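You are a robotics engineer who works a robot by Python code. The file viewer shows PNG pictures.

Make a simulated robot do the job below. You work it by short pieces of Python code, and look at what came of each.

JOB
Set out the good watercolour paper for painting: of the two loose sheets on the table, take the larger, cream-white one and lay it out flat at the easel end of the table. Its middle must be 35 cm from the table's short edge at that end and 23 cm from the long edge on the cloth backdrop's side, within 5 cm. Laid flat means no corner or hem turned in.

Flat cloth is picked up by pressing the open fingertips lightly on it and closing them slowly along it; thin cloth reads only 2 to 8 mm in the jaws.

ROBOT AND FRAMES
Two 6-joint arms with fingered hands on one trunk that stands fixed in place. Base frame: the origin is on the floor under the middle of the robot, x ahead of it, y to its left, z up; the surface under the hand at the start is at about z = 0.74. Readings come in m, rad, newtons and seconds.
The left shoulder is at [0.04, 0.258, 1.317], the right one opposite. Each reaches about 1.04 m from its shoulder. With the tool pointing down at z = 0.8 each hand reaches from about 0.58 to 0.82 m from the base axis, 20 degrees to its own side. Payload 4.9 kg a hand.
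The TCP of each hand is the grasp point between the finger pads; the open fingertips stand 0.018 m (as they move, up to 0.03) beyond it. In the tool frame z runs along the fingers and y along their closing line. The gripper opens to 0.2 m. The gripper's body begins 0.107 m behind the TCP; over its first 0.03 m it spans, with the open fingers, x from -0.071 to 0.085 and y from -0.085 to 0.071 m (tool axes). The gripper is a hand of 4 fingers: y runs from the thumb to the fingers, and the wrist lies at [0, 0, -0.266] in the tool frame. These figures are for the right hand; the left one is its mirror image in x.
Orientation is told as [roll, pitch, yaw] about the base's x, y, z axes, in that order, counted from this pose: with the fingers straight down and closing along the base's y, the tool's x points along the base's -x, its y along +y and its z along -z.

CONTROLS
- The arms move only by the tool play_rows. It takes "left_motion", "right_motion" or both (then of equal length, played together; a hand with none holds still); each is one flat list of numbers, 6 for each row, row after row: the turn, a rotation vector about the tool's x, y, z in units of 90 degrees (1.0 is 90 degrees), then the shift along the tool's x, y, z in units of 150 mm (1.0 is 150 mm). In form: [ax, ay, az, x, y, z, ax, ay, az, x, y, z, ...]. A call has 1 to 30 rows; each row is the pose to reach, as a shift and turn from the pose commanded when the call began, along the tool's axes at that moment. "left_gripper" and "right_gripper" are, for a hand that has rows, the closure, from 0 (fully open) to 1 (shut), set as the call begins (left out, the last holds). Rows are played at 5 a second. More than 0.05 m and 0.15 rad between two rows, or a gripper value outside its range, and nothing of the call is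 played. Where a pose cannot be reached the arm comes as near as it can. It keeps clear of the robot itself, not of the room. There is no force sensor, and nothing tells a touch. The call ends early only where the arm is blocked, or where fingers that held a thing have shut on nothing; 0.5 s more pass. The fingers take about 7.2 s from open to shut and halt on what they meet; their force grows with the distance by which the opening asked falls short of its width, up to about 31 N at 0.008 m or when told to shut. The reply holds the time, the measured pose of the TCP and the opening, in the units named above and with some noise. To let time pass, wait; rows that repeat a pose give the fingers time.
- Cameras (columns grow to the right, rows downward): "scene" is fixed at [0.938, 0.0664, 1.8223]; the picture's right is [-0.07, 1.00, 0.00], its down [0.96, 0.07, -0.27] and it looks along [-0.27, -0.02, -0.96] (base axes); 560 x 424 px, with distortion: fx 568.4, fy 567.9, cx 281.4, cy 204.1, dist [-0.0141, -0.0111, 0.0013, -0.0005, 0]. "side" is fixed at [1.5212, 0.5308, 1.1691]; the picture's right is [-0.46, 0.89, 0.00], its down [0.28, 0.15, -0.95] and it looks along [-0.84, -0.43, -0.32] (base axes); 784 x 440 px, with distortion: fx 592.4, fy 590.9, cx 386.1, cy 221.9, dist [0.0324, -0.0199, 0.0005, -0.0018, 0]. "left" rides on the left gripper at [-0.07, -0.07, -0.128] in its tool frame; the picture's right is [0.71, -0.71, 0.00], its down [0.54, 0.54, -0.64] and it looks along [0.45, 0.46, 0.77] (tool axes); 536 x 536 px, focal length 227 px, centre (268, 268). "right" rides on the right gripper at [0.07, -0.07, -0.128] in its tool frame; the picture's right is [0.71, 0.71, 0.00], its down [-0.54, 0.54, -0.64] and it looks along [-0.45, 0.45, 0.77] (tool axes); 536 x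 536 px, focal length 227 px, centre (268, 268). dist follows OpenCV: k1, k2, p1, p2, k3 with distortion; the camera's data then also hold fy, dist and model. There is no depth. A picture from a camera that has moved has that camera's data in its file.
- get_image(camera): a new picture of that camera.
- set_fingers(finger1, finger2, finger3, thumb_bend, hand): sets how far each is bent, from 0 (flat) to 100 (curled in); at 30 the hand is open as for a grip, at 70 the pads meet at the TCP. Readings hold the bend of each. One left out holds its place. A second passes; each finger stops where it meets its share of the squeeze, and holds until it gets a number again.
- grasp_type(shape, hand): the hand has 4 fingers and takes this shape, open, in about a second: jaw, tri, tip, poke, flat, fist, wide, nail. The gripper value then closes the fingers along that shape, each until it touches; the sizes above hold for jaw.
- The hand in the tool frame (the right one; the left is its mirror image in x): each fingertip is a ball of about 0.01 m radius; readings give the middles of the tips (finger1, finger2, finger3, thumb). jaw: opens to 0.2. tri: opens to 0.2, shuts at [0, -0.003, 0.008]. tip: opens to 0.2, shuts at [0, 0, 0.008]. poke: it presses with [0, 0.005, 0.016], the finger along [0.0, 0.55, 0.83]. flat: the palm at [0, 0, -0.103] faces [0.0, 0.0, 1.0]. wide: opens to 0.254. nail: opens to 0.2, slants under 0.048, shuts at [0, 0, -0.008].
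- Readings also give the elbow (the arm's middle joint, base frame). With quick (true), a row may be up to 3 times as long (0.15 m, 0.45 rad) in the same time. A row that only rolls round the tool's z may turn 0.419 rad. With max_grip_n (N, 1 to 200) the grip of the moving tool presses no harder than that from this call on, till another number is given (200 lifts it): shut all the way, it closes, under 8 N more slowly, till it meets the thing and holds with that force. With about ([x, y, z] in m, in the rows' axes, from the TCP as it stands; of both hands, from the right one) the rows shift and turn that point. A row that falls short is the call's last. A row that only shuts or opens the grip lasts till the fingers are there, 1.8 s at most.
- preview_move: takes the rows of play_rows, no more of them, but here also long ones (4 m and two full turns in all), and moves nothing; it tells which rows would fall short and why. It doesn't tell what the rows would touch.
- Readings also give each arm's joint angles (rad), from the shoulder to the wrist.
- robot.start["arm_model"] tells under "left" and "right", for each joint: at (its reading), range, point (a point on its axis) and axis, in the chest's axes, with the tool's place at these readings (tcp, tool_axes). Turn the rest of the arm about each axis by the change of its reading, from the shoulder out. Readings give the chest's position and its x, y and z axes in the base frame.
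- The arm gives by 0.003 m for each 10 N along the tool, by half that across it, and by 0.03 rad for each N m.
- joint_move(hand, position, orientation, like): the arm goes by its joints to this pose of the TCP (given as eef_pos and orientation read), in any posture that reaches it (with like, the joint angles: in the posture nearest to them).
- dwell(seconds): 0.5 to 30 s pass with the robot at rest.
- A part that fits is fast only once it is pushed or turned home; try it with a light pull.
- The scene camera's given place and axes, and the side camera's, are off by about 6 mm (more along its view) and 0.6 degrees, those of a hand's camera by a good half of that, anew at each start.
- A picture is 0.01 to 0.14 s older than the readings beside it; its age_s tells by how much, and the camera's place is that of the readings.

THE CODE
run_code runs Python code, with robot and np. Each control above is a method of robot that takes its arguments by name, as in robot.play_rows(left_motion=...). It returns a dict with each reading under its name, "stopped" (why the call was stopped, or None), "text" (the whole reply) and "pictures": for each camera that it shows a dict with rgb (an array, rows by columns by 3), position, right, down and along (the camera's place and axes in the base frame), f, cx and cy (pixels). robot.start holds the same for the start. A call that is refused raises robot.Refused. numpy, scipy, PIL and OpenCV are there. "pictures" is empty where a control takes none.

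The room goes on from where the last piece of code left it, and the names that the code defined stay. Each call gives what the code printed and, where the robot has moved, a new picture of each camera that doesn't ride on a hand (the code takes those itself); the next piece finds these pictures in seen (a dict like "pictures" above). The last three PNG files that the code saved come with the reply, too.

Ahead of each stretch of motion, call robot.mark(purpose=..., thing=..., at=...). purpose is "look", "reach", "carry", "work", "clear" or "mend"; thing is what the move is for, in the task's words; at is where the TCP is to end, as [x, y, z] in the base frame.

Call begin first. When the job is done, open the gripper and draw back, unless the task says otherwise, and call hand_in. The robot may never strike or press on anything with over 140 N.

Request:
begin()

```text
The code runs in /workdir/runs/start0.
time_s: 0.0
left_eef_pos: [0.6691, 0.3108, 0.937]
left_orientation: [-0.001, -0.001, -0.002]
left_finger_gap: 0.1999
left_shape: jaw
left_bend: [30.0, 30.0, 30.0, 30.0]
left_fingertips: [[-0.1095, 0.0002, 0.0079], [-0.0004, 0.1099, 0.008], [0.1099, -0.0005, 0.0078], [0.0004, -0.1099, 0.0078]]
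left_joint angles: [0.684, 0.105, 0.0, 1.356, 1.318, -2.787, 2.773]
left_elbow: [0.3014, 0.2958, 1.0504]
right_eef_pos: [0.6978, -0.315, 0.936]
right_orientation: [0.001, 0.0, -0.001]
right_finger_gap: 0.1997
right_shape: jaw
right_bend: [30.0, 30.0, 30.0, 30.0]
right_fingertips: [[0.1087, 0.0002, 0.0078], [-0.0004, 0.1086, 0.0079], [-0.1084, 0.0001, 0.0081], [0.0006, -0.1103, 0.0077]]
right_joint angles: [0.766, 0.106, 0.0, 1.215, 1.166, -2.621, -0.529]
right_elbow: [0.3188, -0.2969, 1.0693]
chest position: [-0.0006, 0.0002, 1.3164]
chest axes: [[1.0, 0.0, 0.0], [0.0, 1.0, 0.0], [0.0, 0.0, 1.0]]
at 0 s; pictures: scene, side
```

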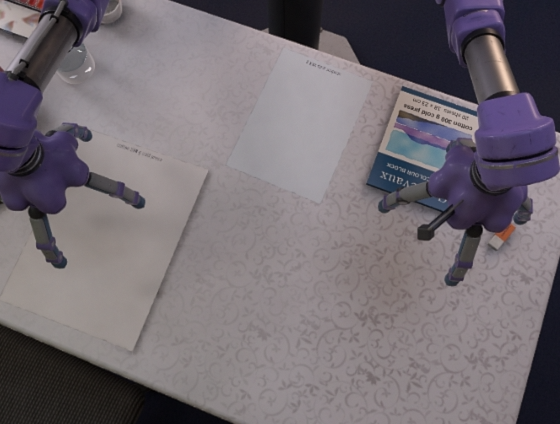

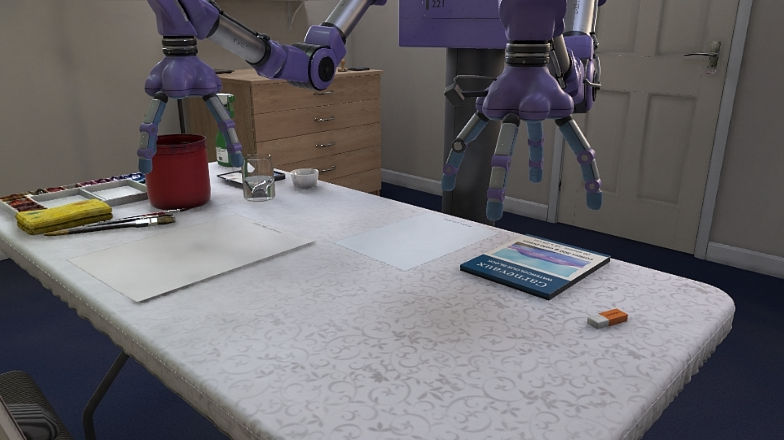

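```python
from PIL import Image
import cv2
print(robot.start.keys())
P={}
for c in ['scene','side','left','right']:
    r=robot.get_image(camera=c)
    P[c]=r['pictures'][c]
    print(c,{k:v for k,v in P[c].items() if k!='rgb'})
def save(p,name,s=2):
    im=Image.fromarray(p['rgb']); im.resize((im.width*s,im.height*s),Image.LANCZOS).save(name)
save(P['scene'],'scene.png',2);save(P['left'],'left.png');save(P['right'],'right.png')
print(robot.start['arm_model'])
```

```text
dict_keys(['stopped', 'text', 'time_s', 'left_eef_pos', 'left_orientation', 'left_finger_gap', 'left_shape', 'left_bend', 'left_fingertips', 'left_joint angles', 'left_elbow', 'right_eef_pos', 'right_orientation', 'right_finger_gap', 'right_shape', 'right_bend', 'right_fingertips', 'right_joint angles', 'right_elbow', 'chest position', 'chest axes', 'pictures', 'arm_model'])
scene {'position': array([0.938 , 0.0664, 1.8223]), 'right': array([-0.0749,  0.9972,  0.    ]), 'down': array([ 0.9591,  0.0721, -0.2737]), 'along': array([-0.2729, -0.0205, -0.9618]), 'f': 568.4, 'cx': 281.4, 'cy': 204.1, 'fy': 567.9, 'dist': array([-0.0141, -0.0111,  0.0013, -0.0005,  0.    ]), 'model': 'radial', 'age_s': 0.087}
side {'position': array([1.5212, 0.5308, 1.1691]), 'right': array([-0.4588,  0.8885,  0.    ]), 'down': array([ 0.2841,  0.1467, -0.9475]), 'along': array([-0.8419, -0.4348, -0.3197]), 'f': 592.4, 'cx': 386.1, 'cy': 221.9, 'fy': 590.9, 'dist': array([ 0.0324, -0.0199,  0.0005, -0.0018,  0.    ]), 'model': 'radial', 'age_s': 0.085}
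left {'position': array([0.7395, 0.2389, 1.0664]), 'right': array([-0.7078, -0.7063, -0.0023]), 'down': array([-0.5425,  0.5415,  0.6423]), 'along': array([-0.4524,  0.4559, -0.7665]), 'f': 226.8, 'cx': 268.0, 'cy': 268.0, 'age_s': 0.026}
right {'position': array([ 0.6277, -0.3869,  1.0636]), 'right': array([-0.7081,  0.7061,  0.    ]), 'down': array([0.5408, 0.5424, 0.6429]), 'along': array([ 0.4539,  0.4552, -0.766 ]), 'f': 226.8, 'cx': 268.0, 'cy': 268.0, 'age_s': 0.025}
{'left': {'at': [0.68469, 0.10559, 0.0, 1.35682, 1.3186, -2.78764, 2.77263], 'range': [[-1.15192, 2.96706], [-0.40143, 2.56563], [0.0, 0.0], [0.03491, 2.51327], [-2.86234, 2.86234], [-2.86234, 2.86234], [-3.00197, 3.00197]], 'point': [[0.04, 0.1817, 0.0], [0.04, 0.2581, 0.0], [0.1104, 0.2699, -0.0862], [0.3001, 0.2974, -0.2667], [0.4282, 0.3036, -0.2379], [0.6691, 0.3097, -0.115], [0.6692, 0.3097, -0.17]], 'axis': [[0.0, -1.0, 0.0], [0.7746, 0.0, 0.6324], [0.0, 0.0, 0.0], [0.0666, -0.9944, -0.0816], [-0.8905, -0.0224, -0.4545], [-0.8084, -0.3124, 0.4988], [-0.0014, -0.0006, 1.0]], 'slides': [False, False, False, False, False, False, False], 'tcp': [0.6695, 0.3098, -0.3807], 'tool_axes': [[-1.0, 0.0002, -0.0014], [0.0002, 1.0, 0.0006], [0.0014, 0.0006, -1.0]]}, 'right': {'at': [0.76655, 0.10612, 0.0, 1.21527, 1.16588, -2.62236, -0.52849], 'range': [[-1.15192, 2.96706], [-0.40143, 2.56563], [0.0, 0.0], [0.03491, 2.51327], [-2.86234, 2.86234], [-2.86234, 2.86234], [-3.00197, 3.00197]], 'point': [[0.04, -0.1817, 0.0], [0.04, -0.2581, 0.0], [0.1172, -0.27, -0.0802], [0.321, -0.2977, -0.2446], [0.4505, -0.3056, -0.2234], [0.6981, -0.3156, -0.115], [0.6981, -0.3156, -0.17]], 'axis': [[0.0, -1.0, 0.0], [-0.7204, 0.0, -0.6936], [0.0, 0.0, 0.0], [-0.0735, -0.9944, 0.0763], [0.9154, -0.0369, 0.4009], [0.7478, -0.4367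, -0.5001], [0.0001, -0.0001, -1.0]], 'slides': [False, False, False, False, False, False, False], 'tcp': [0.6981, -0.3156, -0.3807], 'tool_axes': [[-1.0, 0.0, -0.0001], [0.0, 1.0, -0.0001], [0.0001, -0.0001, -1.0]]}}
at 0 s; pictures: scene.png, left.png, right.png
```

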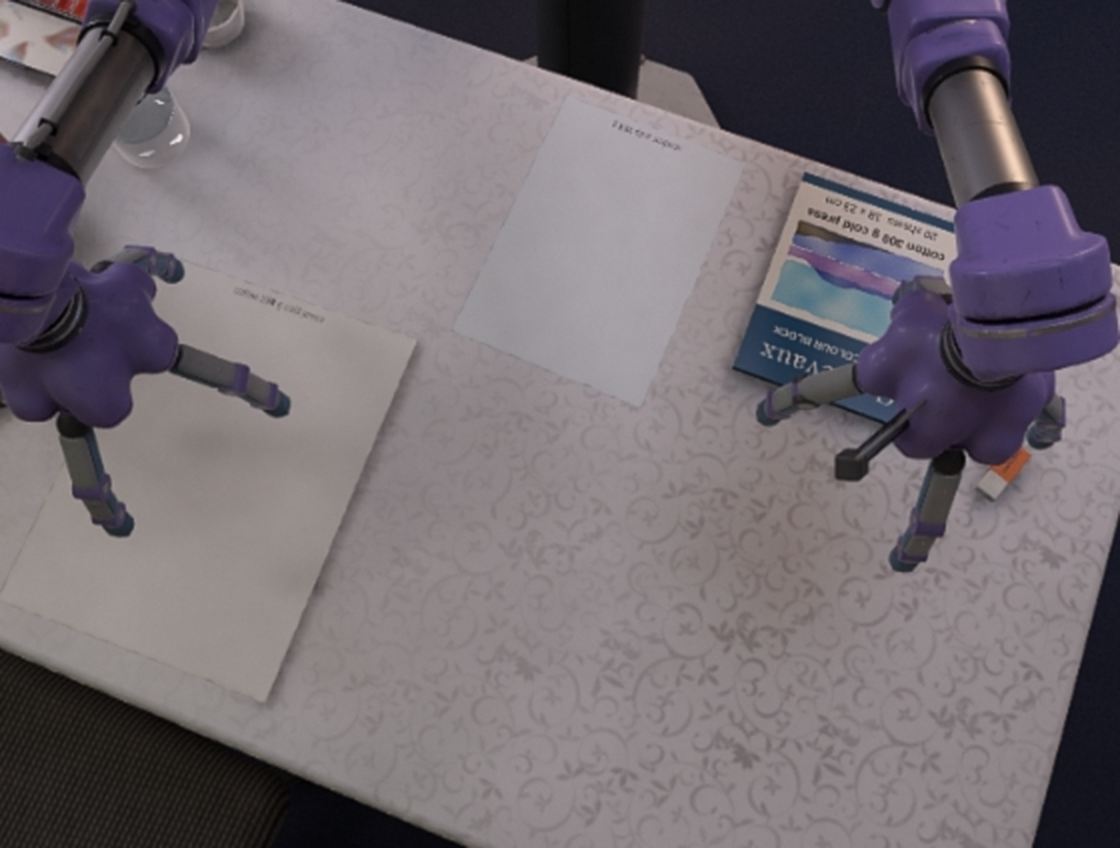

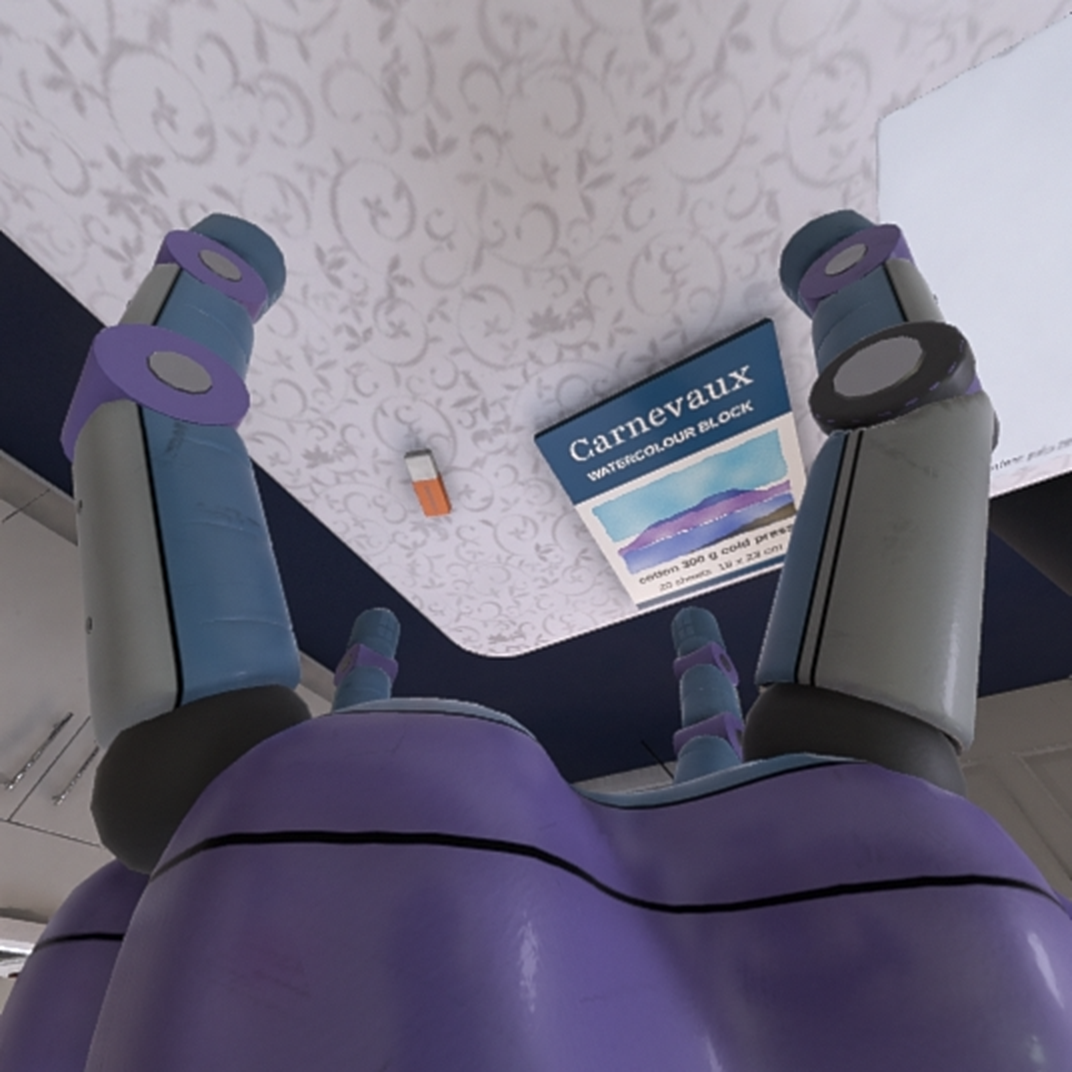

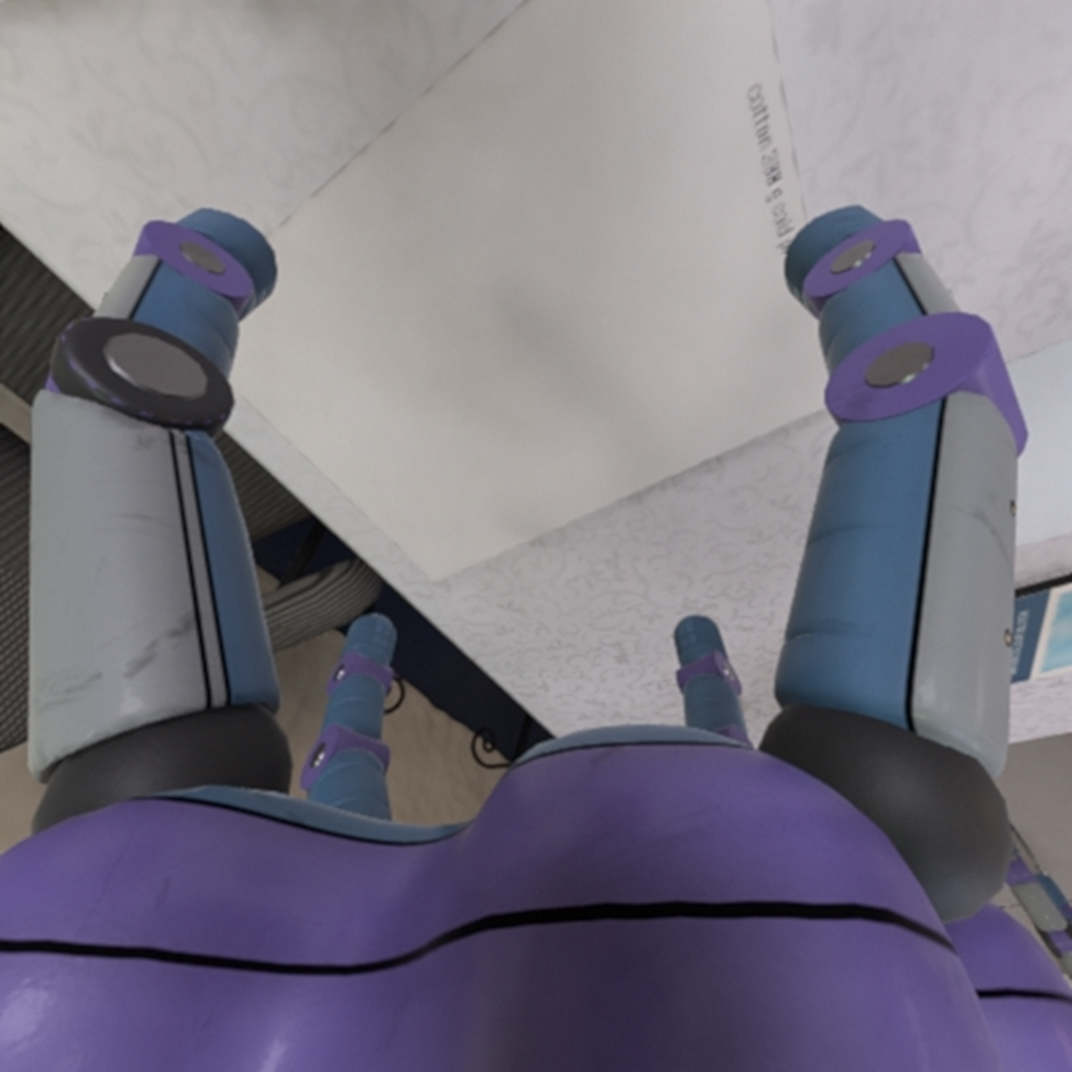

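```python
def crop(p,box,name,s=4,gain=1.0):
    a=np.clip(p['rgb'].astype(float)/255,0,1)**(1/gain)*255
    im=Image.fromarray(a.astype(np.uint8)).crop(box); im.resize((im.width*s,im.height*s),Image.LANCZOS).save(name)
crop(P['side'],(0,0,784,440),'a.png',2,1.3)
crop(P['right'],(0,180,300,460),'b.png',4,1.6)
crop(P['left'],(0,180,536,480),'c.png',3,1.6)
```

```text
at 0 s; pictures: a.png, b.png, c.png
```

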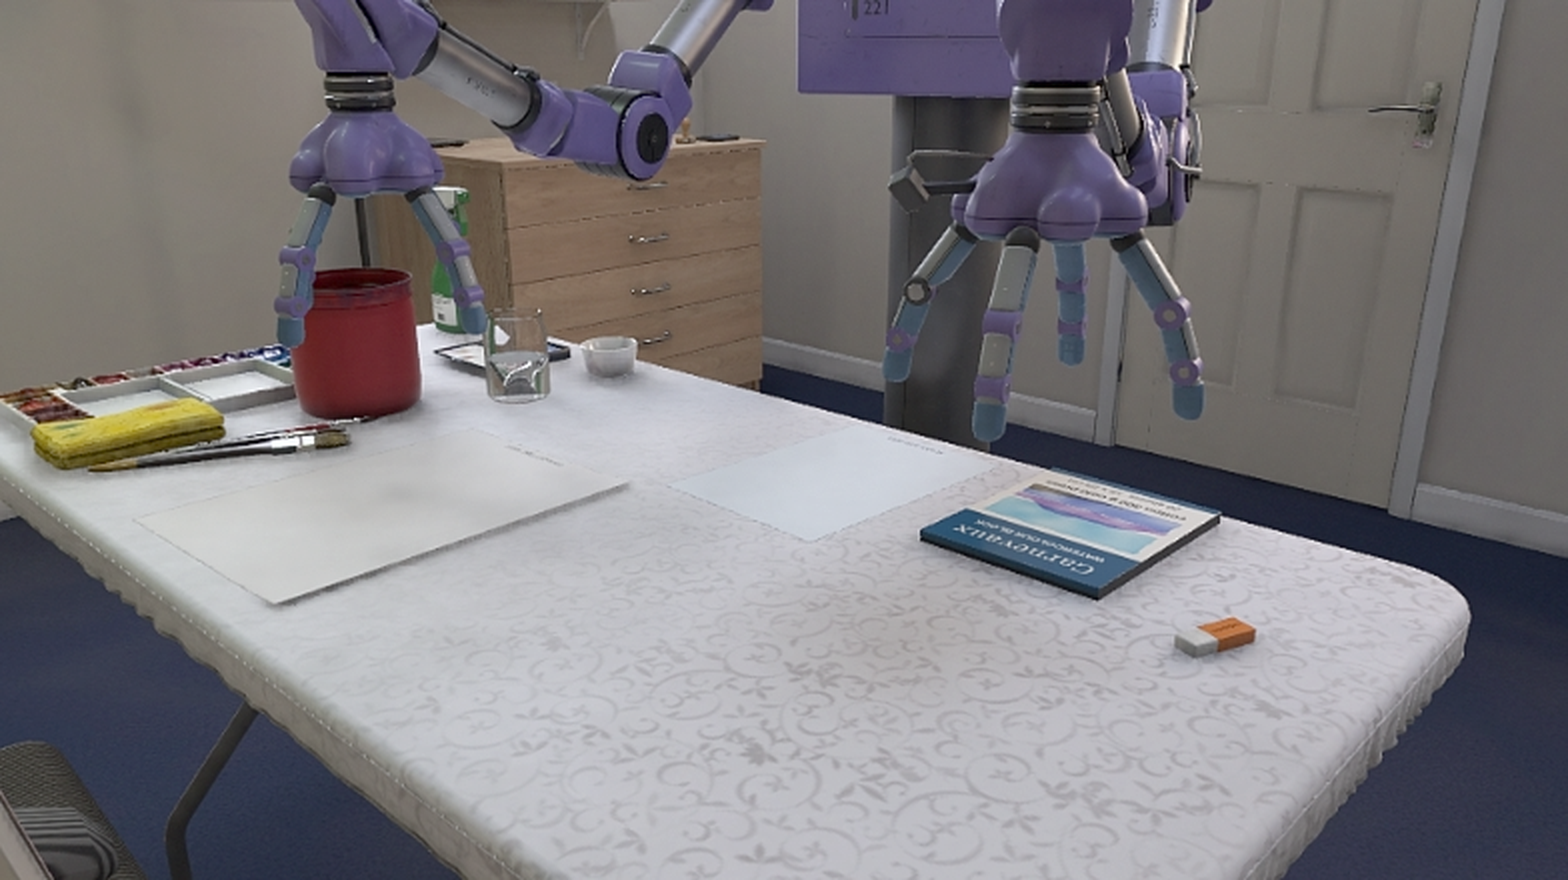

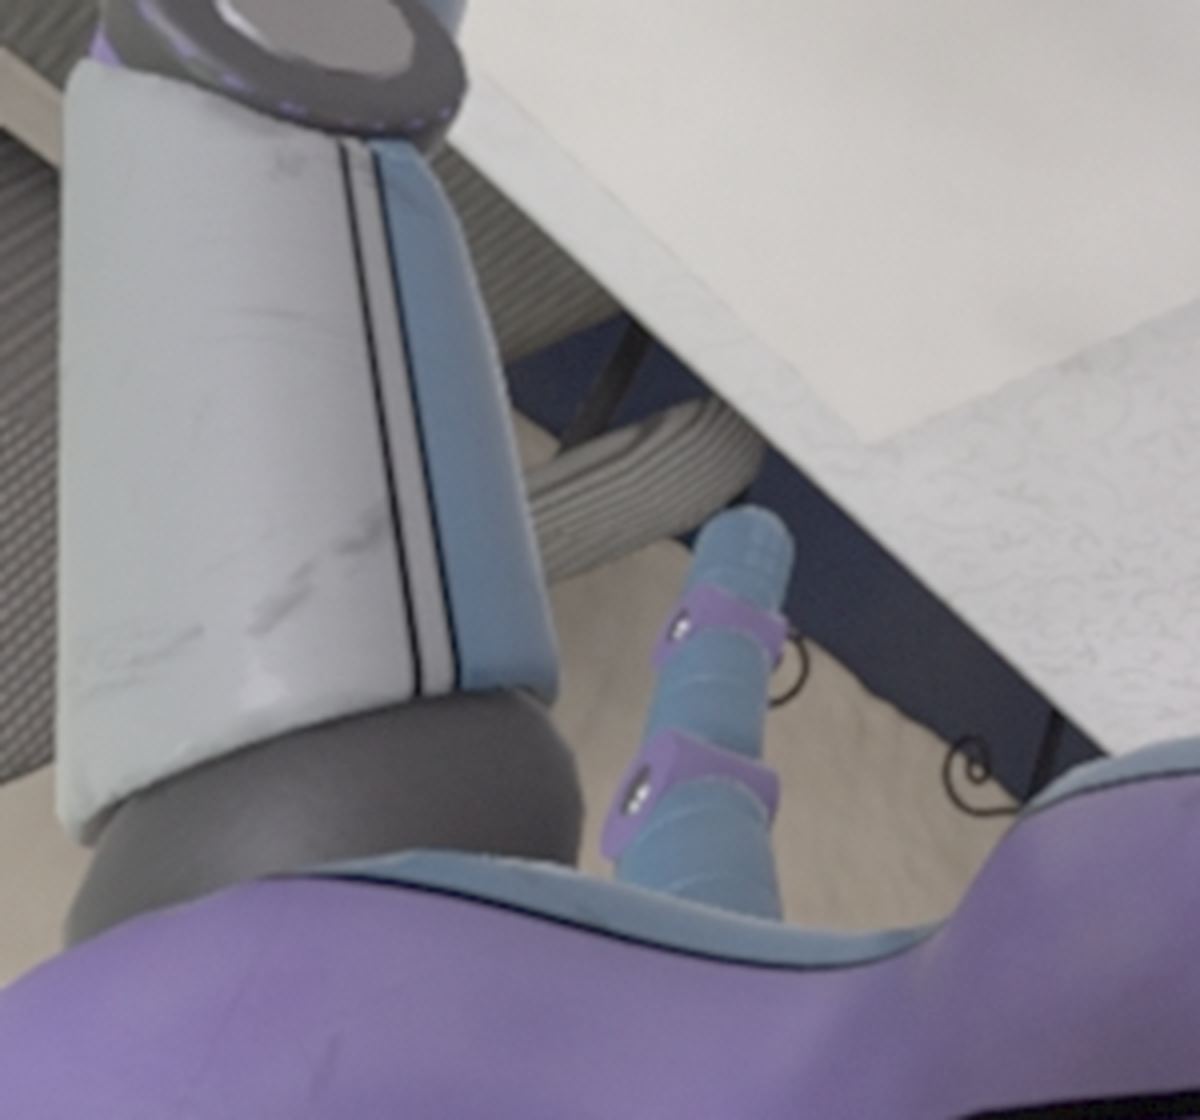

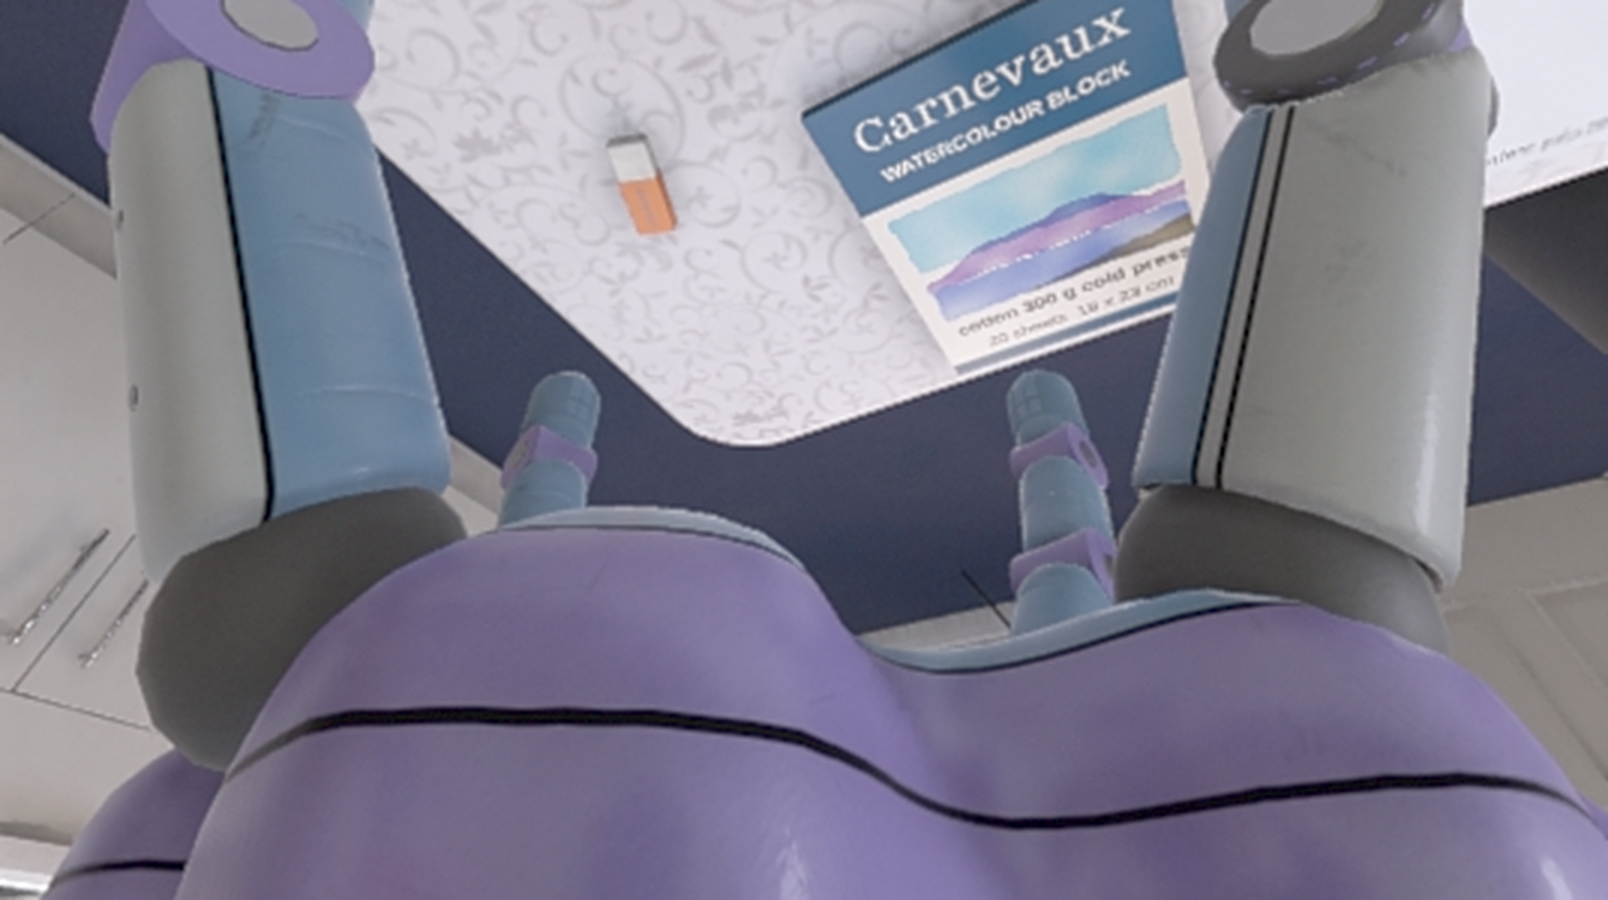

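```python
def K(p): return np.array([[p['f'],0,p['cx']],[0,p.get('fy',p['f']),p['cy']],[0,0,1.]])
def D(p): return np.array(p.get('dist',np.zeros(5)),float)
def Rc(p):
    R=np.array([p['right'],p['down'],p['along']],float); u,s,vt=np.linalg.svd(R); return u@vt
def ray(p,u,v):
    n=cv2.undistortPoints(np.array([[[u,v]]],float),K(p),D(p))[0,0]
    d=Rc(p).T@np.array([n[0],n[1],1]); return d/np.linalg.norm(d)
def hit(p,u,v,z=0.74):
    d=ray(p,u,v); o=np.array(p['position']); return o+d*(z-o[2])/d[2]
def proj(p,X):
    X=np.atleast_2d(X).astype(float); Xc=(X-p['position'])@Rc(p).T
    uv,_=cv2.projectPoints(Xc,np.zeros(3),np.zeros(3),K(p),D(p)); uv=uv[:,0]
    uv[Xc[:,2]<=0.01]=-1e4
    return uv
def tri(obs):
    A=np.zeros((3,3));b=np.zeros(3)
    for p,u,v in obs:
        d=ray(p,u,v);M=np.eye(3)-np.outer(d,d);A+=M;b+=M@p['position']
    X=np.linalg.solve(A,b)
    return X,[np.round(proj(p,X)[0]-[u,v],1) for p,u,v in obs]
def ortho(p,x0=0.1,x1=1.25,y0=-0.7,y1=0.75,z=0.74,res=0.00125):
    xs=np.arange(x0,x1,res);ys=np.arange(y0,y1,res)
    X,Y=np.meshgrid(xs,ys,indexing='ij')
    uv=proj(p,np.c_[X.ravel(),Y.ravel(),np.full(X.size,z)]).reshape(X.shape+(2,)).astype(np.float32)
    im=cv2.remap(p['rgb'],uv[...,0],uv[...,1],cv2.INTER_CUBIC)
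    return im
def grid(im,x0=0.1,y0=-0.7,res=0.00125,step=0.1):
    im=im.copy()
    for x in np.arange(np.ceil(x0/step)*step,x0+im.shape[0]*res,step):
        for y in np.arange(np.ceil(y0/step)*step,y0+im.shape[1]*res,step):
            cv2.drawMarker(im,(int(round((y-y0)/res)),int(round((x-x0)/res))),(255,0,0),cv2.MARKER_CROSS,6,1)
        cv2.putText(im,'%.2f'%x,(2,int((x-x0)/res)),0,0.4,(255,255,0))
    for y in np.arange(np.ceil(y0/step)*step,y0+im.shape[1]*res,step):
        cv2.putText(im,'%.2f'%y,(int((y-y0)/res),12),0,0.4,(255,255,0))
    return im
for c,n in [('scene','a'),('side','b'),('right','c')]:
    Image.fromarray(grid(ortho(P[c]))).save(n+'.png')
S,Sd,L,R=P['scene'],P['side'],P['left'],P['right']
h=lambda u:(u+0.5)/2-0.5
for name,obs in {'sheet near-left':[(S,417,341),(Sd,630,481)],'sheet far-left':[(S,266,701),(Sd,275,603),(R,435,582)],'sheet far right':[(Sd,134,520),(S,-2,600)],
 'small far left':[(S,642,406),(Sd,812,542),(L,879,120)],'small far right':[(S,453,329),(Sd,668,485)],'block':[(S,733,367),(Sd,920,531),(L,772,320)],'eraser':[(S,1003,473),(Sd,1215,630),(L,428,485)]}.items():
    print(name,tri([(p,h(u),h(v)) for p,u,v in obs]),[np.round(hit(p,h(u),h(v)),3) for p,u,v in obs])
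```

```text
sheet near-left (array([ 0.5777426 , -0.11279528,  0.74782968]), [array([-2.8,  1.7]), array([ 3.2, -0.4])]) [array([ 0.571, -0.109,  0.74 ]), array([ 0.565, -0.129,  0.74 ])]
sheet far-left (array([ 0.93429527, -0.21815172,  0.73960384]), [array([-4.9,  1.3]), array([1.7, 1.8]), array([2.9, 1.2])]) [array([ 0.931, -0.209,  0.74 ]), array([ 0.932, -0.225,  0.74 ]), array([ 0.935, -0.225,  0.74 ])]
sheet far right (array([ 0.86297647, -0.4813919 ,  0.73902956]), [array([3.4, 0.2]), array([-2.5,  2.1])]) [array([ 0.867, -0.486,  0.74 ]), array([ 0.859, -0.477,  0.74 ])]
small far left (array([0.62669039, 0.11198822, 0.74748185]), [array([-4.4,  0.8]), array([ 1.6, -2.5]), array([-8.8,  5.6])]) [array([0.622, 0.121, 0.74 ]), array([0.622, 0.107, 0.74 ]), array([0.622, 0.101, 0.74 ])]
small far right (array([ 0.56067047, -0.07854098,  0.74371988]), [array([-2.6,  1.6]), array([ 3. , -0.4])]) [array([ 0.556, -0.074,  0.74 ]), array([ 0.557, -0.088,  0.74 ])]
block (array([0.58110288, 0.19782021, 0.75692108]), [array([-4.8, -0.1]), array([ 1.5, -2. ]), array([-6.9,  2.7])]) [array([0.575, 0.209, 0.74 ]), array([0.553, 0.185, 0.74 ]), array([0.569, 0.187, 0.74 ])]
eraser (array([0.66094483, 0.46104821, 0.75146062]), [array([-5.9, -3.2]), array([1.4, 1.4]), array([-6.1,  2.1])]) [array([0.664, 0.477, 0.74 ]), array([0.633, 0.457, 0.74 ]), array([0.653, 0.458, 0.74 ])]
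at 0 s; pictures: a.png, b.png, c.png
```

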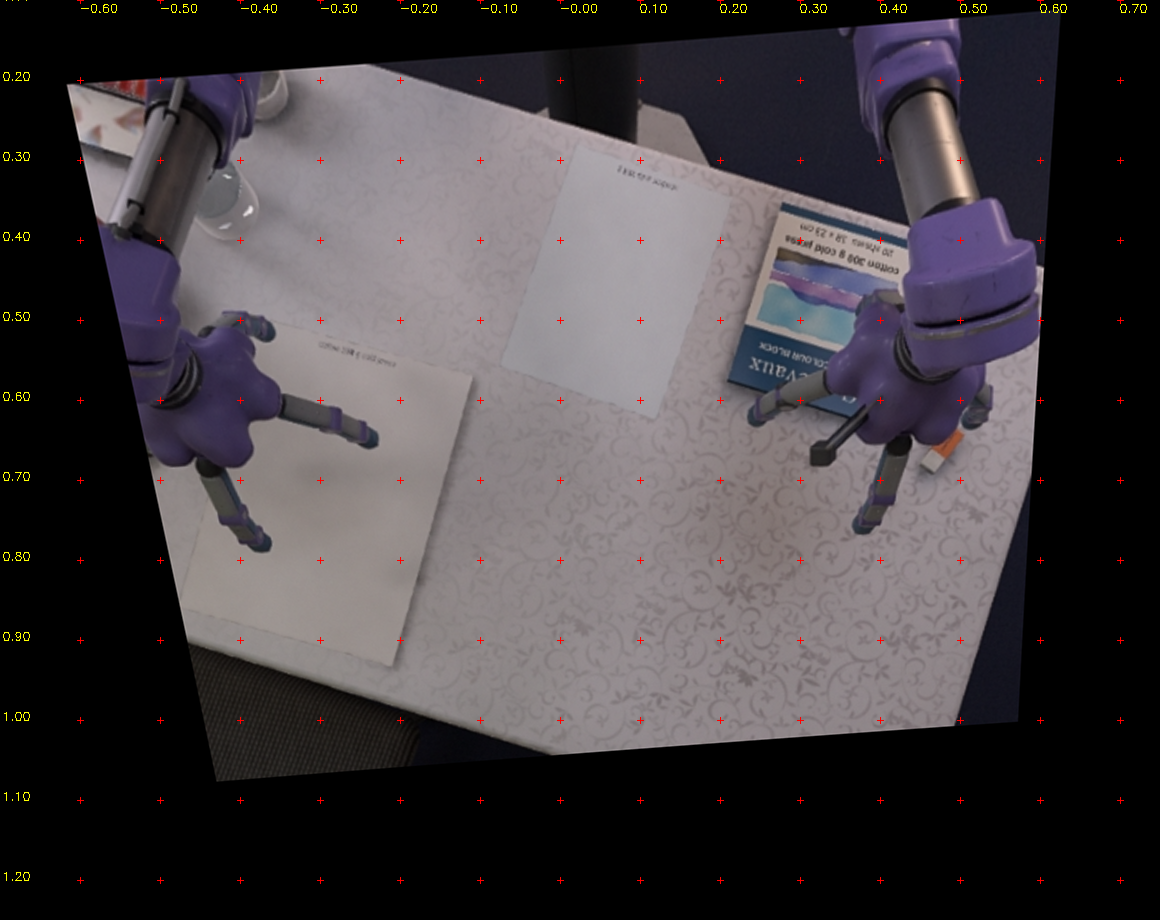

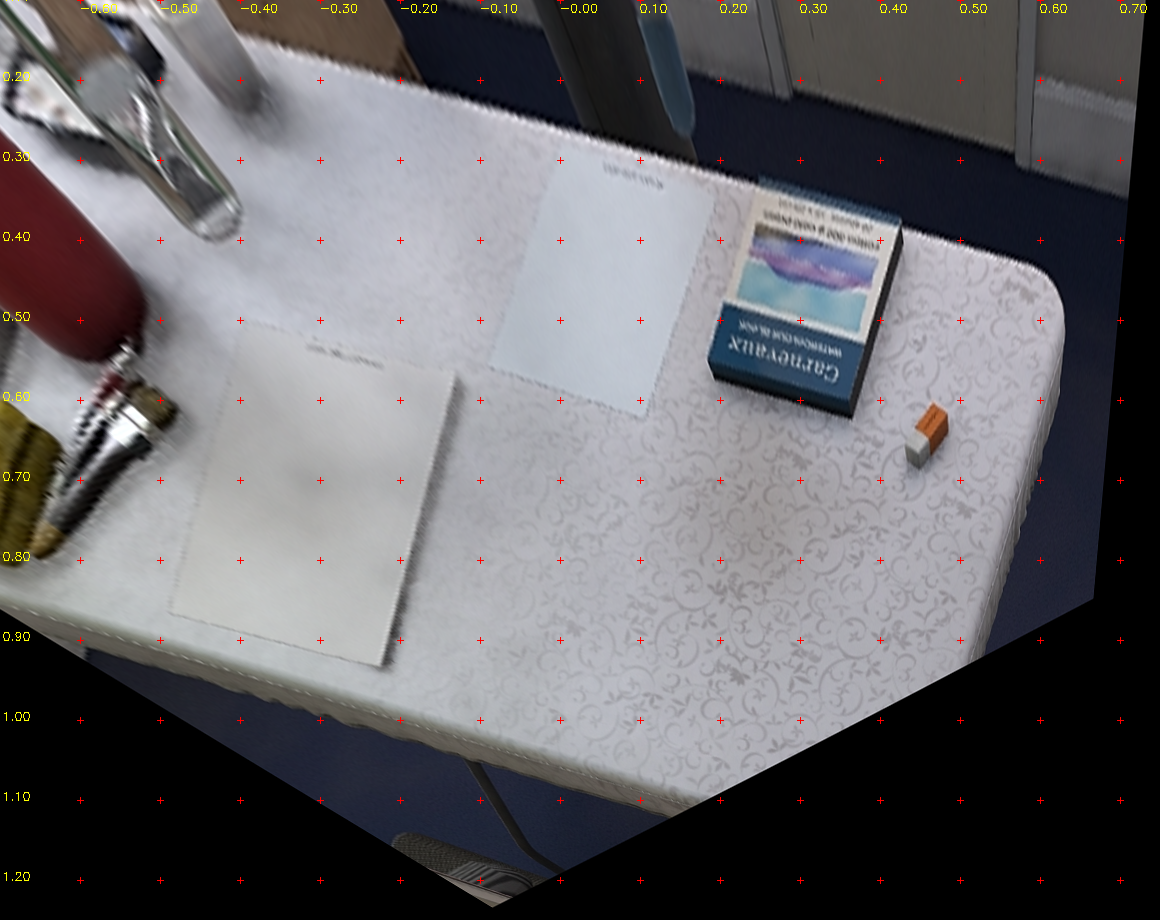

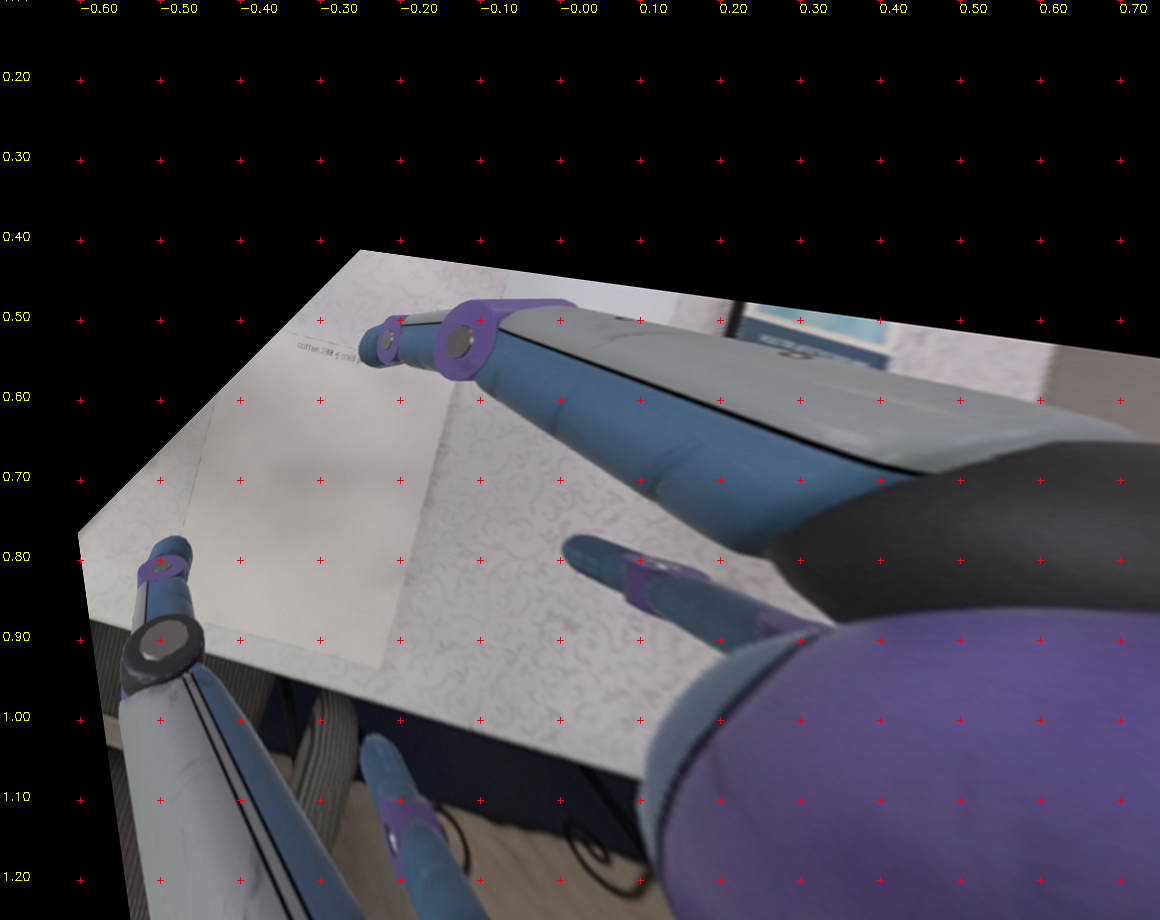

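```python
def avg(c,n=6):
    ps=[robot.get_image(camera=c)['pictures'][c] for _ in range(n)]
    p=dict(ps[0]); p['rgb']=np.mean([q['rgb'].astype(float) for q in ps],0).round().astype(np.uint8)
    for k in ['position','right','down','along']: p[k]=np.mean([q[k] for q in ps],0)
    return p
A0={c:avg(c) for c in ['scene','side','left','right']}
crop(A0['side'],(50,195,350,320),'a.png',5)
crop(A0['scene'],(0,110,260,370),'b.png',4,1.3)
Image.fromarray(grid(ortho(A0['left']))).save('c.png')
print(robot.get_image(camera='left')['text'])
```

```text
taken
at 0 s; pictures: a.png, b.png, c.png
```

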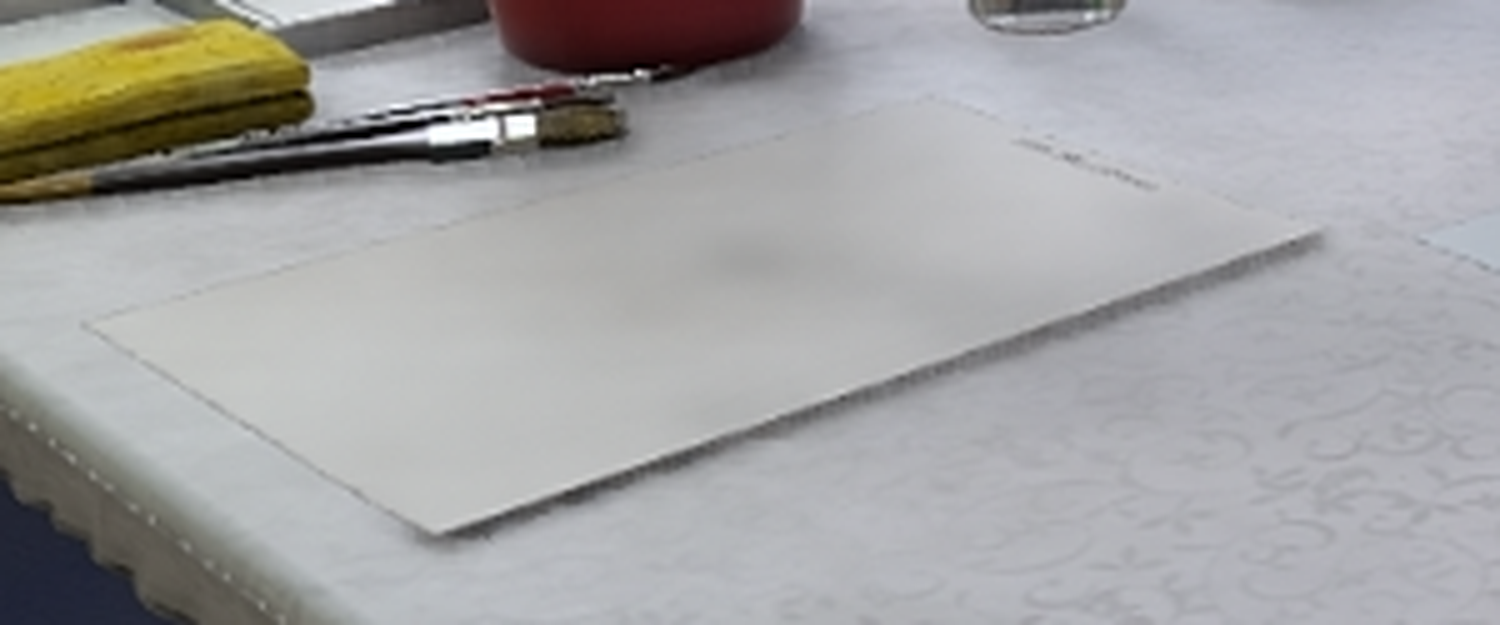

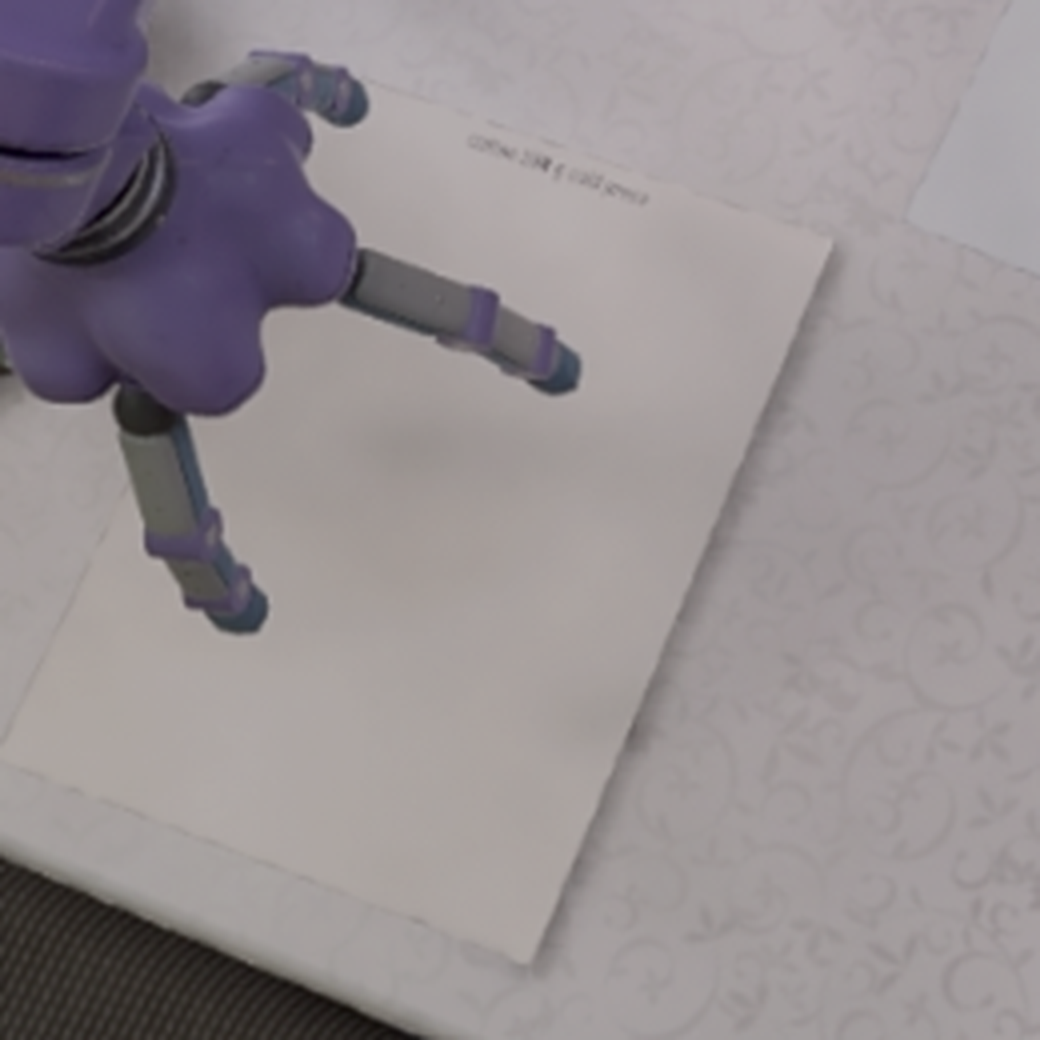

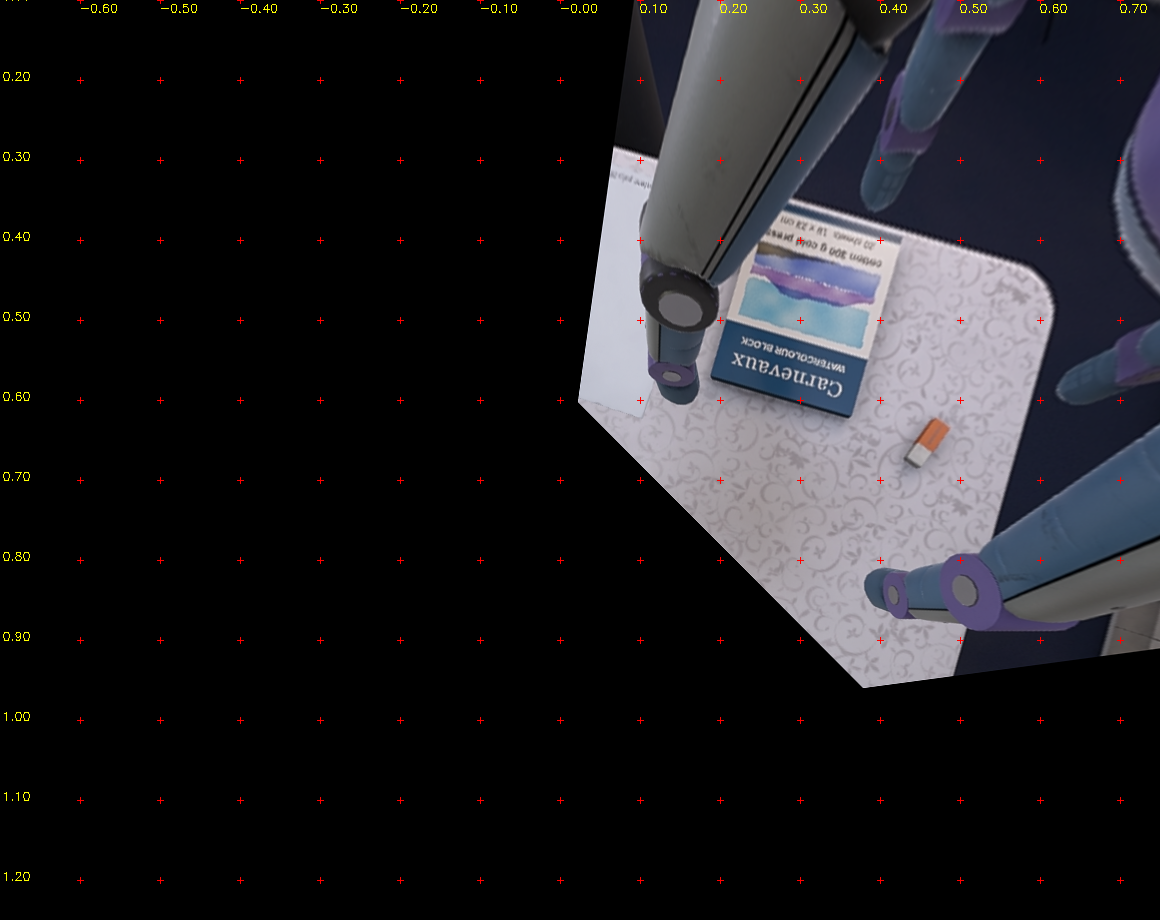

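```python
from scipy.spatial.transform import Rotation as Rot
from scipy.optimize import least_squares
R0=np.diag([-1.,1,-1])
def Rof(o): return Rot.from_euler('xyz',o).as_matrix()@R0
def oof(Rm): return Rot.from_matrix(Rm@R0.T).as_euler('xyz')
AM=robot.start['arm_model']; CH=np.array([0,0,1.3168])
def fk(hand,q,pts=False):
    m=AM[hand];Rm=np.eye(3);t=np.zeros(3);out=[]
    for i in range(7):
        a=np.array(m['axis'][i]);p=np.array(m['point'][i]);out.append(Rm@p+t+CH)
        if not a.any(): continue
        r=Rot.from_rotvec(a/np.linalg.norm(a)*(q[i]-m['at'][i])).as_matrix()
        t=t+Rm@(p-r@p);Rm=Rm@r
    res=(Rm@np.array(m['tcp'])+t+CH,Rm@np.array(m['tool_axes']).T)
    return res+(np.array(out),) if pts else res
def ik(hand,p,Rm,q0):
    idx=[0,1,3,4,5,6]
    def f(x):
        q=np.zeros(7);q[idx]=x;a,b=fk(hand,q);return np.r_[a-p,0.3*Rot.from_matrix(b@Rm.T).as_rotvec()]
    s=least_squares(f,np.array(q0)[idx]);q=np.zeros(7);q[idx]=s.x;return q,np.linalg.norm(s.fun)
# table edges from ortho images
def edge(p,a,b,n=25,w=0.03,z=0.74):
    a=np.array(a);b=np.array(b);d=(b-a)/np.linalg.norm(b-a);nn=np.array([-d[1],d[0]]);g=p['rgb'].astype(np.float32).mean(2);out=[]
    s=np.arange(-w,w,0.0005)
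    for t in np.linspace(0,1,n):
        X=a+t*(b-a)+s[:,None]*nn;uv=proj(p,np.c_[X,np.full(len(s),z)]).astype(np.float32)
        val=cv2.remap(g,uv[None,:,0],uv[None,:,1],cv2.INTER_LINEAR)[0]
        gr=np.abs(np.convolve(np.gradient(val),np.ones(5)/5,'same'));out.append(X[gr.argmax()])
    return np.array(out)
E={'far scene':edge(A0['scene'],(0.91,-0.44),(1.0,-0.14)),'far right':edge(A0['right'],(0.94,-0.37),(1.06,0.05)),
'near scene':edge(A0['scene'],(0.225,-0.09),(0.335,0.26),w=0.02),'near side':edge(A0['side'],(0.18,-0.3),(0.32,0.22),w=0.02),'near left':edge(A0['left'],(0.395,0.44),(0.425,0.56),w=0.02),
'short scene':edge(A0['scene'],(0.80,0.56),(0.98,0.50),w=0.015),'short left':edge(A0['left'],(0.53,0.612),(0.76,0.548))}
for k,e in E.items():
    d=np.linalg.svd(e-e.mean(0))[2][0];print(k,e.mean(0).round(3),round(np.degrees(np.arctan(d[1]/d[0])),2))
al=np.radians(-16.3);V=np.array([np.cos(al),np.sin(al),0]);U=np.array([-np.sin(al),np.cos(al),0]);Z=np.array([0,0,1.])
for k,e in E.items(): print(k,'u',(e@U[:2])[[0,-1]].round(3),'v',(e@V[:2])[[0,-1]].round(3))
for u_,v_ in [(85,325),(437,533),(1323,230),(925,95)]:
    X=hit(A0['side'],50+(u_+.5)/5-.5,195+(v_+.5)/5-.5,0.747 if u_ in(437,1323) else 0.74);print('side corner',X.round(3),round(X@U,3),round(X@V,3))
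for u_,v_ in [(835,240),(527,962),(-8,760),(905,218)]:
    X=hit(A0['scene'],(u_+.5)/4-.5,110+(v_+.5)/4-.5);print('scene corner',X.round(3),round(X@U,3),round(X@V,3))
```

```text
far scene [ 0.957 -0.291] 72.72
far right [ 0.999 -0.16 ] 73.67
near scene [0.277 0.086] 73.46
near side [ 0.248 -0.039] 73.73
near left [0.409 0.5  ] 73.78
short scene [0.889 0.528] -17.19
short left [0.644 0.575] -15.74
far scene u [-0.167  0.146] v [0.998 1.003]
far right u [-0.091  0.346] v [1.003 1.004]
near scene u [-0.023  0.344] v [0.241 0.244]
near side u [-0.238  0.301] v [0.248 0.249]
near left u [0.533 0.657] v [0.252 0.252]
short scene u [0.758 0.755] v [0.611 0.8  ]
short left u [0.731 0.734] v [0.337 0.576]
side corner [ 0.866 -0.487  0.74 ] -0.224 0.968
side corner [ 0.941 -0.213  0.747] 0.06 0.963
side corner [ 0.583 -0.118  0.747] 0.05 0.593
side corner [ 0.5   -0.398  0.74 ] -0.242 0.592
scene corner [ 0.57  -0.109  0.74 ] 0.055 0.577
scene corner [ 0.931 -0.212  0.74 ] 0.058 0.953
scene corner [ 0.859 -0.479  0.74 ] -0.219 0.959
scene corner [ 0.555 -0.075  0.74 ] 0.084 0.554
at 0 s; pictures: none, as the robot has not moved
```

```python
def hand_R(theta,delta,k=0,roll=0):
    az=al-np.radians(delta);t=np.array([np.cos(az),np.sin(az),0]);s=np.cross(Z,t)
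    return Rot.from_rotvec(t*roll).as_matrix()@Rot.from_rotvec(-s*np.radians(theta)).as_matrix()@Rot.from_rotvec(Z*(az+np.pi/4+k*np.pi/2)).as_matrix()@R0
TIPS=np.array([[-.11,0,.008],[0,.11,.008],[.11,0,.008],[0,-.11,.008]])
def pose_for(Rm,u,v,z):
    W=TIPS@Rm.T;lo=np.argsort(W[:,2])[:2];lead=lo[np.argmax(W[lo]@U)]
    return u*U+v*V+Z*z-W[lead]
for th,de in [(40,20),(45,20),(48,20),(45,28),(50,25)]:
  for k in [0,-1]:
    Rm=hand_R(th,de,k);q=np.array(AM['left']['at']);p0,Ra=fk('left',q)
    p1=pose_for(Rm,0.0,0.76,0.752);rv=Rot.from_matrix(Rm@Ra.T).as_rotvec();qs=[]
    for s in np.linspace(0,1,12):
        q,e=ik('left',p0+s*(p1-p0),Rot.from_rotvec(s*rv).as_matrix()@Ra,q);qs.append(q)
    print(th,de,k,'start',p1.round(3),q.round(2),round(e,4),'max',np.abs(qs).max(0).round(2)[4:])
    for u in [0.12,0.24,0.36,0.485]:
        q,e=ik('left',pose_for(Rm,u,0.77,0.752),Rm,q)
    print('      end',q.round(2),round(e,4))
```

```text
40 20 0 start [ 0.727 -0.308  0.808] [ 0.95 -0.64  0.    0.17 -0.26 -0.62  2.58] 0.0077 max [1.32 2.79 2.77]
      end [ 1.27 -0.    0.   -0.22  0.92 -0.68  1.37] 0.0
40 20 -1 start [ 0.727 -0.308  0.808] [ 0.95 -0.64  0.    0.17 -0.26 -0.62  1.01] 0.0077 max [1.32 2.79 2.77]
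      end [ 1.27 -0.    0.   -0.22  0.92 -0.69 -0.2 ] 0.0
45 20 0 start [ 0.723 -0.305  0.813] [ 0.75 -0.65  0.    0.45 -0.26 -0.64  2.45] 0.0 max [1.32 2.79 2.77]
      end [ 0.78  0.02  0.    0.69  0.87 -1.03  1.75] 0.0
45 20 -1 start [ 0.723 -0.305  0.813] [ 0.75 -0.65  0.    0.45 -0.26 -0.64  0.88] 0.0 max [1.32 2.79 2.77]
      end [ 0.78  0.02  0.    0.69  0.87 -1.03  0.18] 0.0
48 20 0 start [ 0.721 -0.303  0.815] [ 0.64 -0.66  0.    0.58 -0.25 -0.62  2.36] 0.0 max [1.32 2.79 2.77]
      end [ 0.73  0.03  0.    0.75  0.92 -1.01  1.71] 0.0
48 20 -1 start [ 0.721 -0.303  0.815] [ 0.64 -0.66  0.    0.58 -0.25 -0.62  0.79] 0.0 max [1.32 2.79 2.77]
      end [ 0.73  0.03  0.    0.75  0.92 -1.01  0.14] 0.0
45 28 0 start [ 0.71  -0.303  0.813] [ 0.66 -0.64  0.    0.59 -0.01 -0.74  2.14] 0.0 max [1.32 2.79 2.77]
      end [ 0.8   0.05  0.    0.64  1.01 -1.13  1.6 ] 0.0
45 28 -1 start [ 0.71  -0.303  0.813] [ 0.66 -0.64  0.    0.59 -0.01 -0.74  0.56] 0.0 max [1.32 2.79 2.77]
      end [ 0.8   0.05  0.    0.64  1.01 -1.13  0.03] 0.0
50 25 0 start [ 0.711 -0.301  0.817] [ 0.56 -0.65  0.    0.7  -0.05 -0.66  2.09] 0.0 max [1.32 2.79 2.77]
      end [ 0.73  0.06  0.    0.74  1.06 -1.06  1.58] 0.0
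50 25 -1 start [ 0.711 -0.301  0.817] [ 0.56 -0.65  0.    0.7  -0.05 -0.66  0.52] 0.0 max [1.32 2.79 2.77]
      end [ 0.73  0.06  0.    0.74  1.06 -1.06  0.01] 0.0
at 0 s; pictures: none, as the robot has not moved
```

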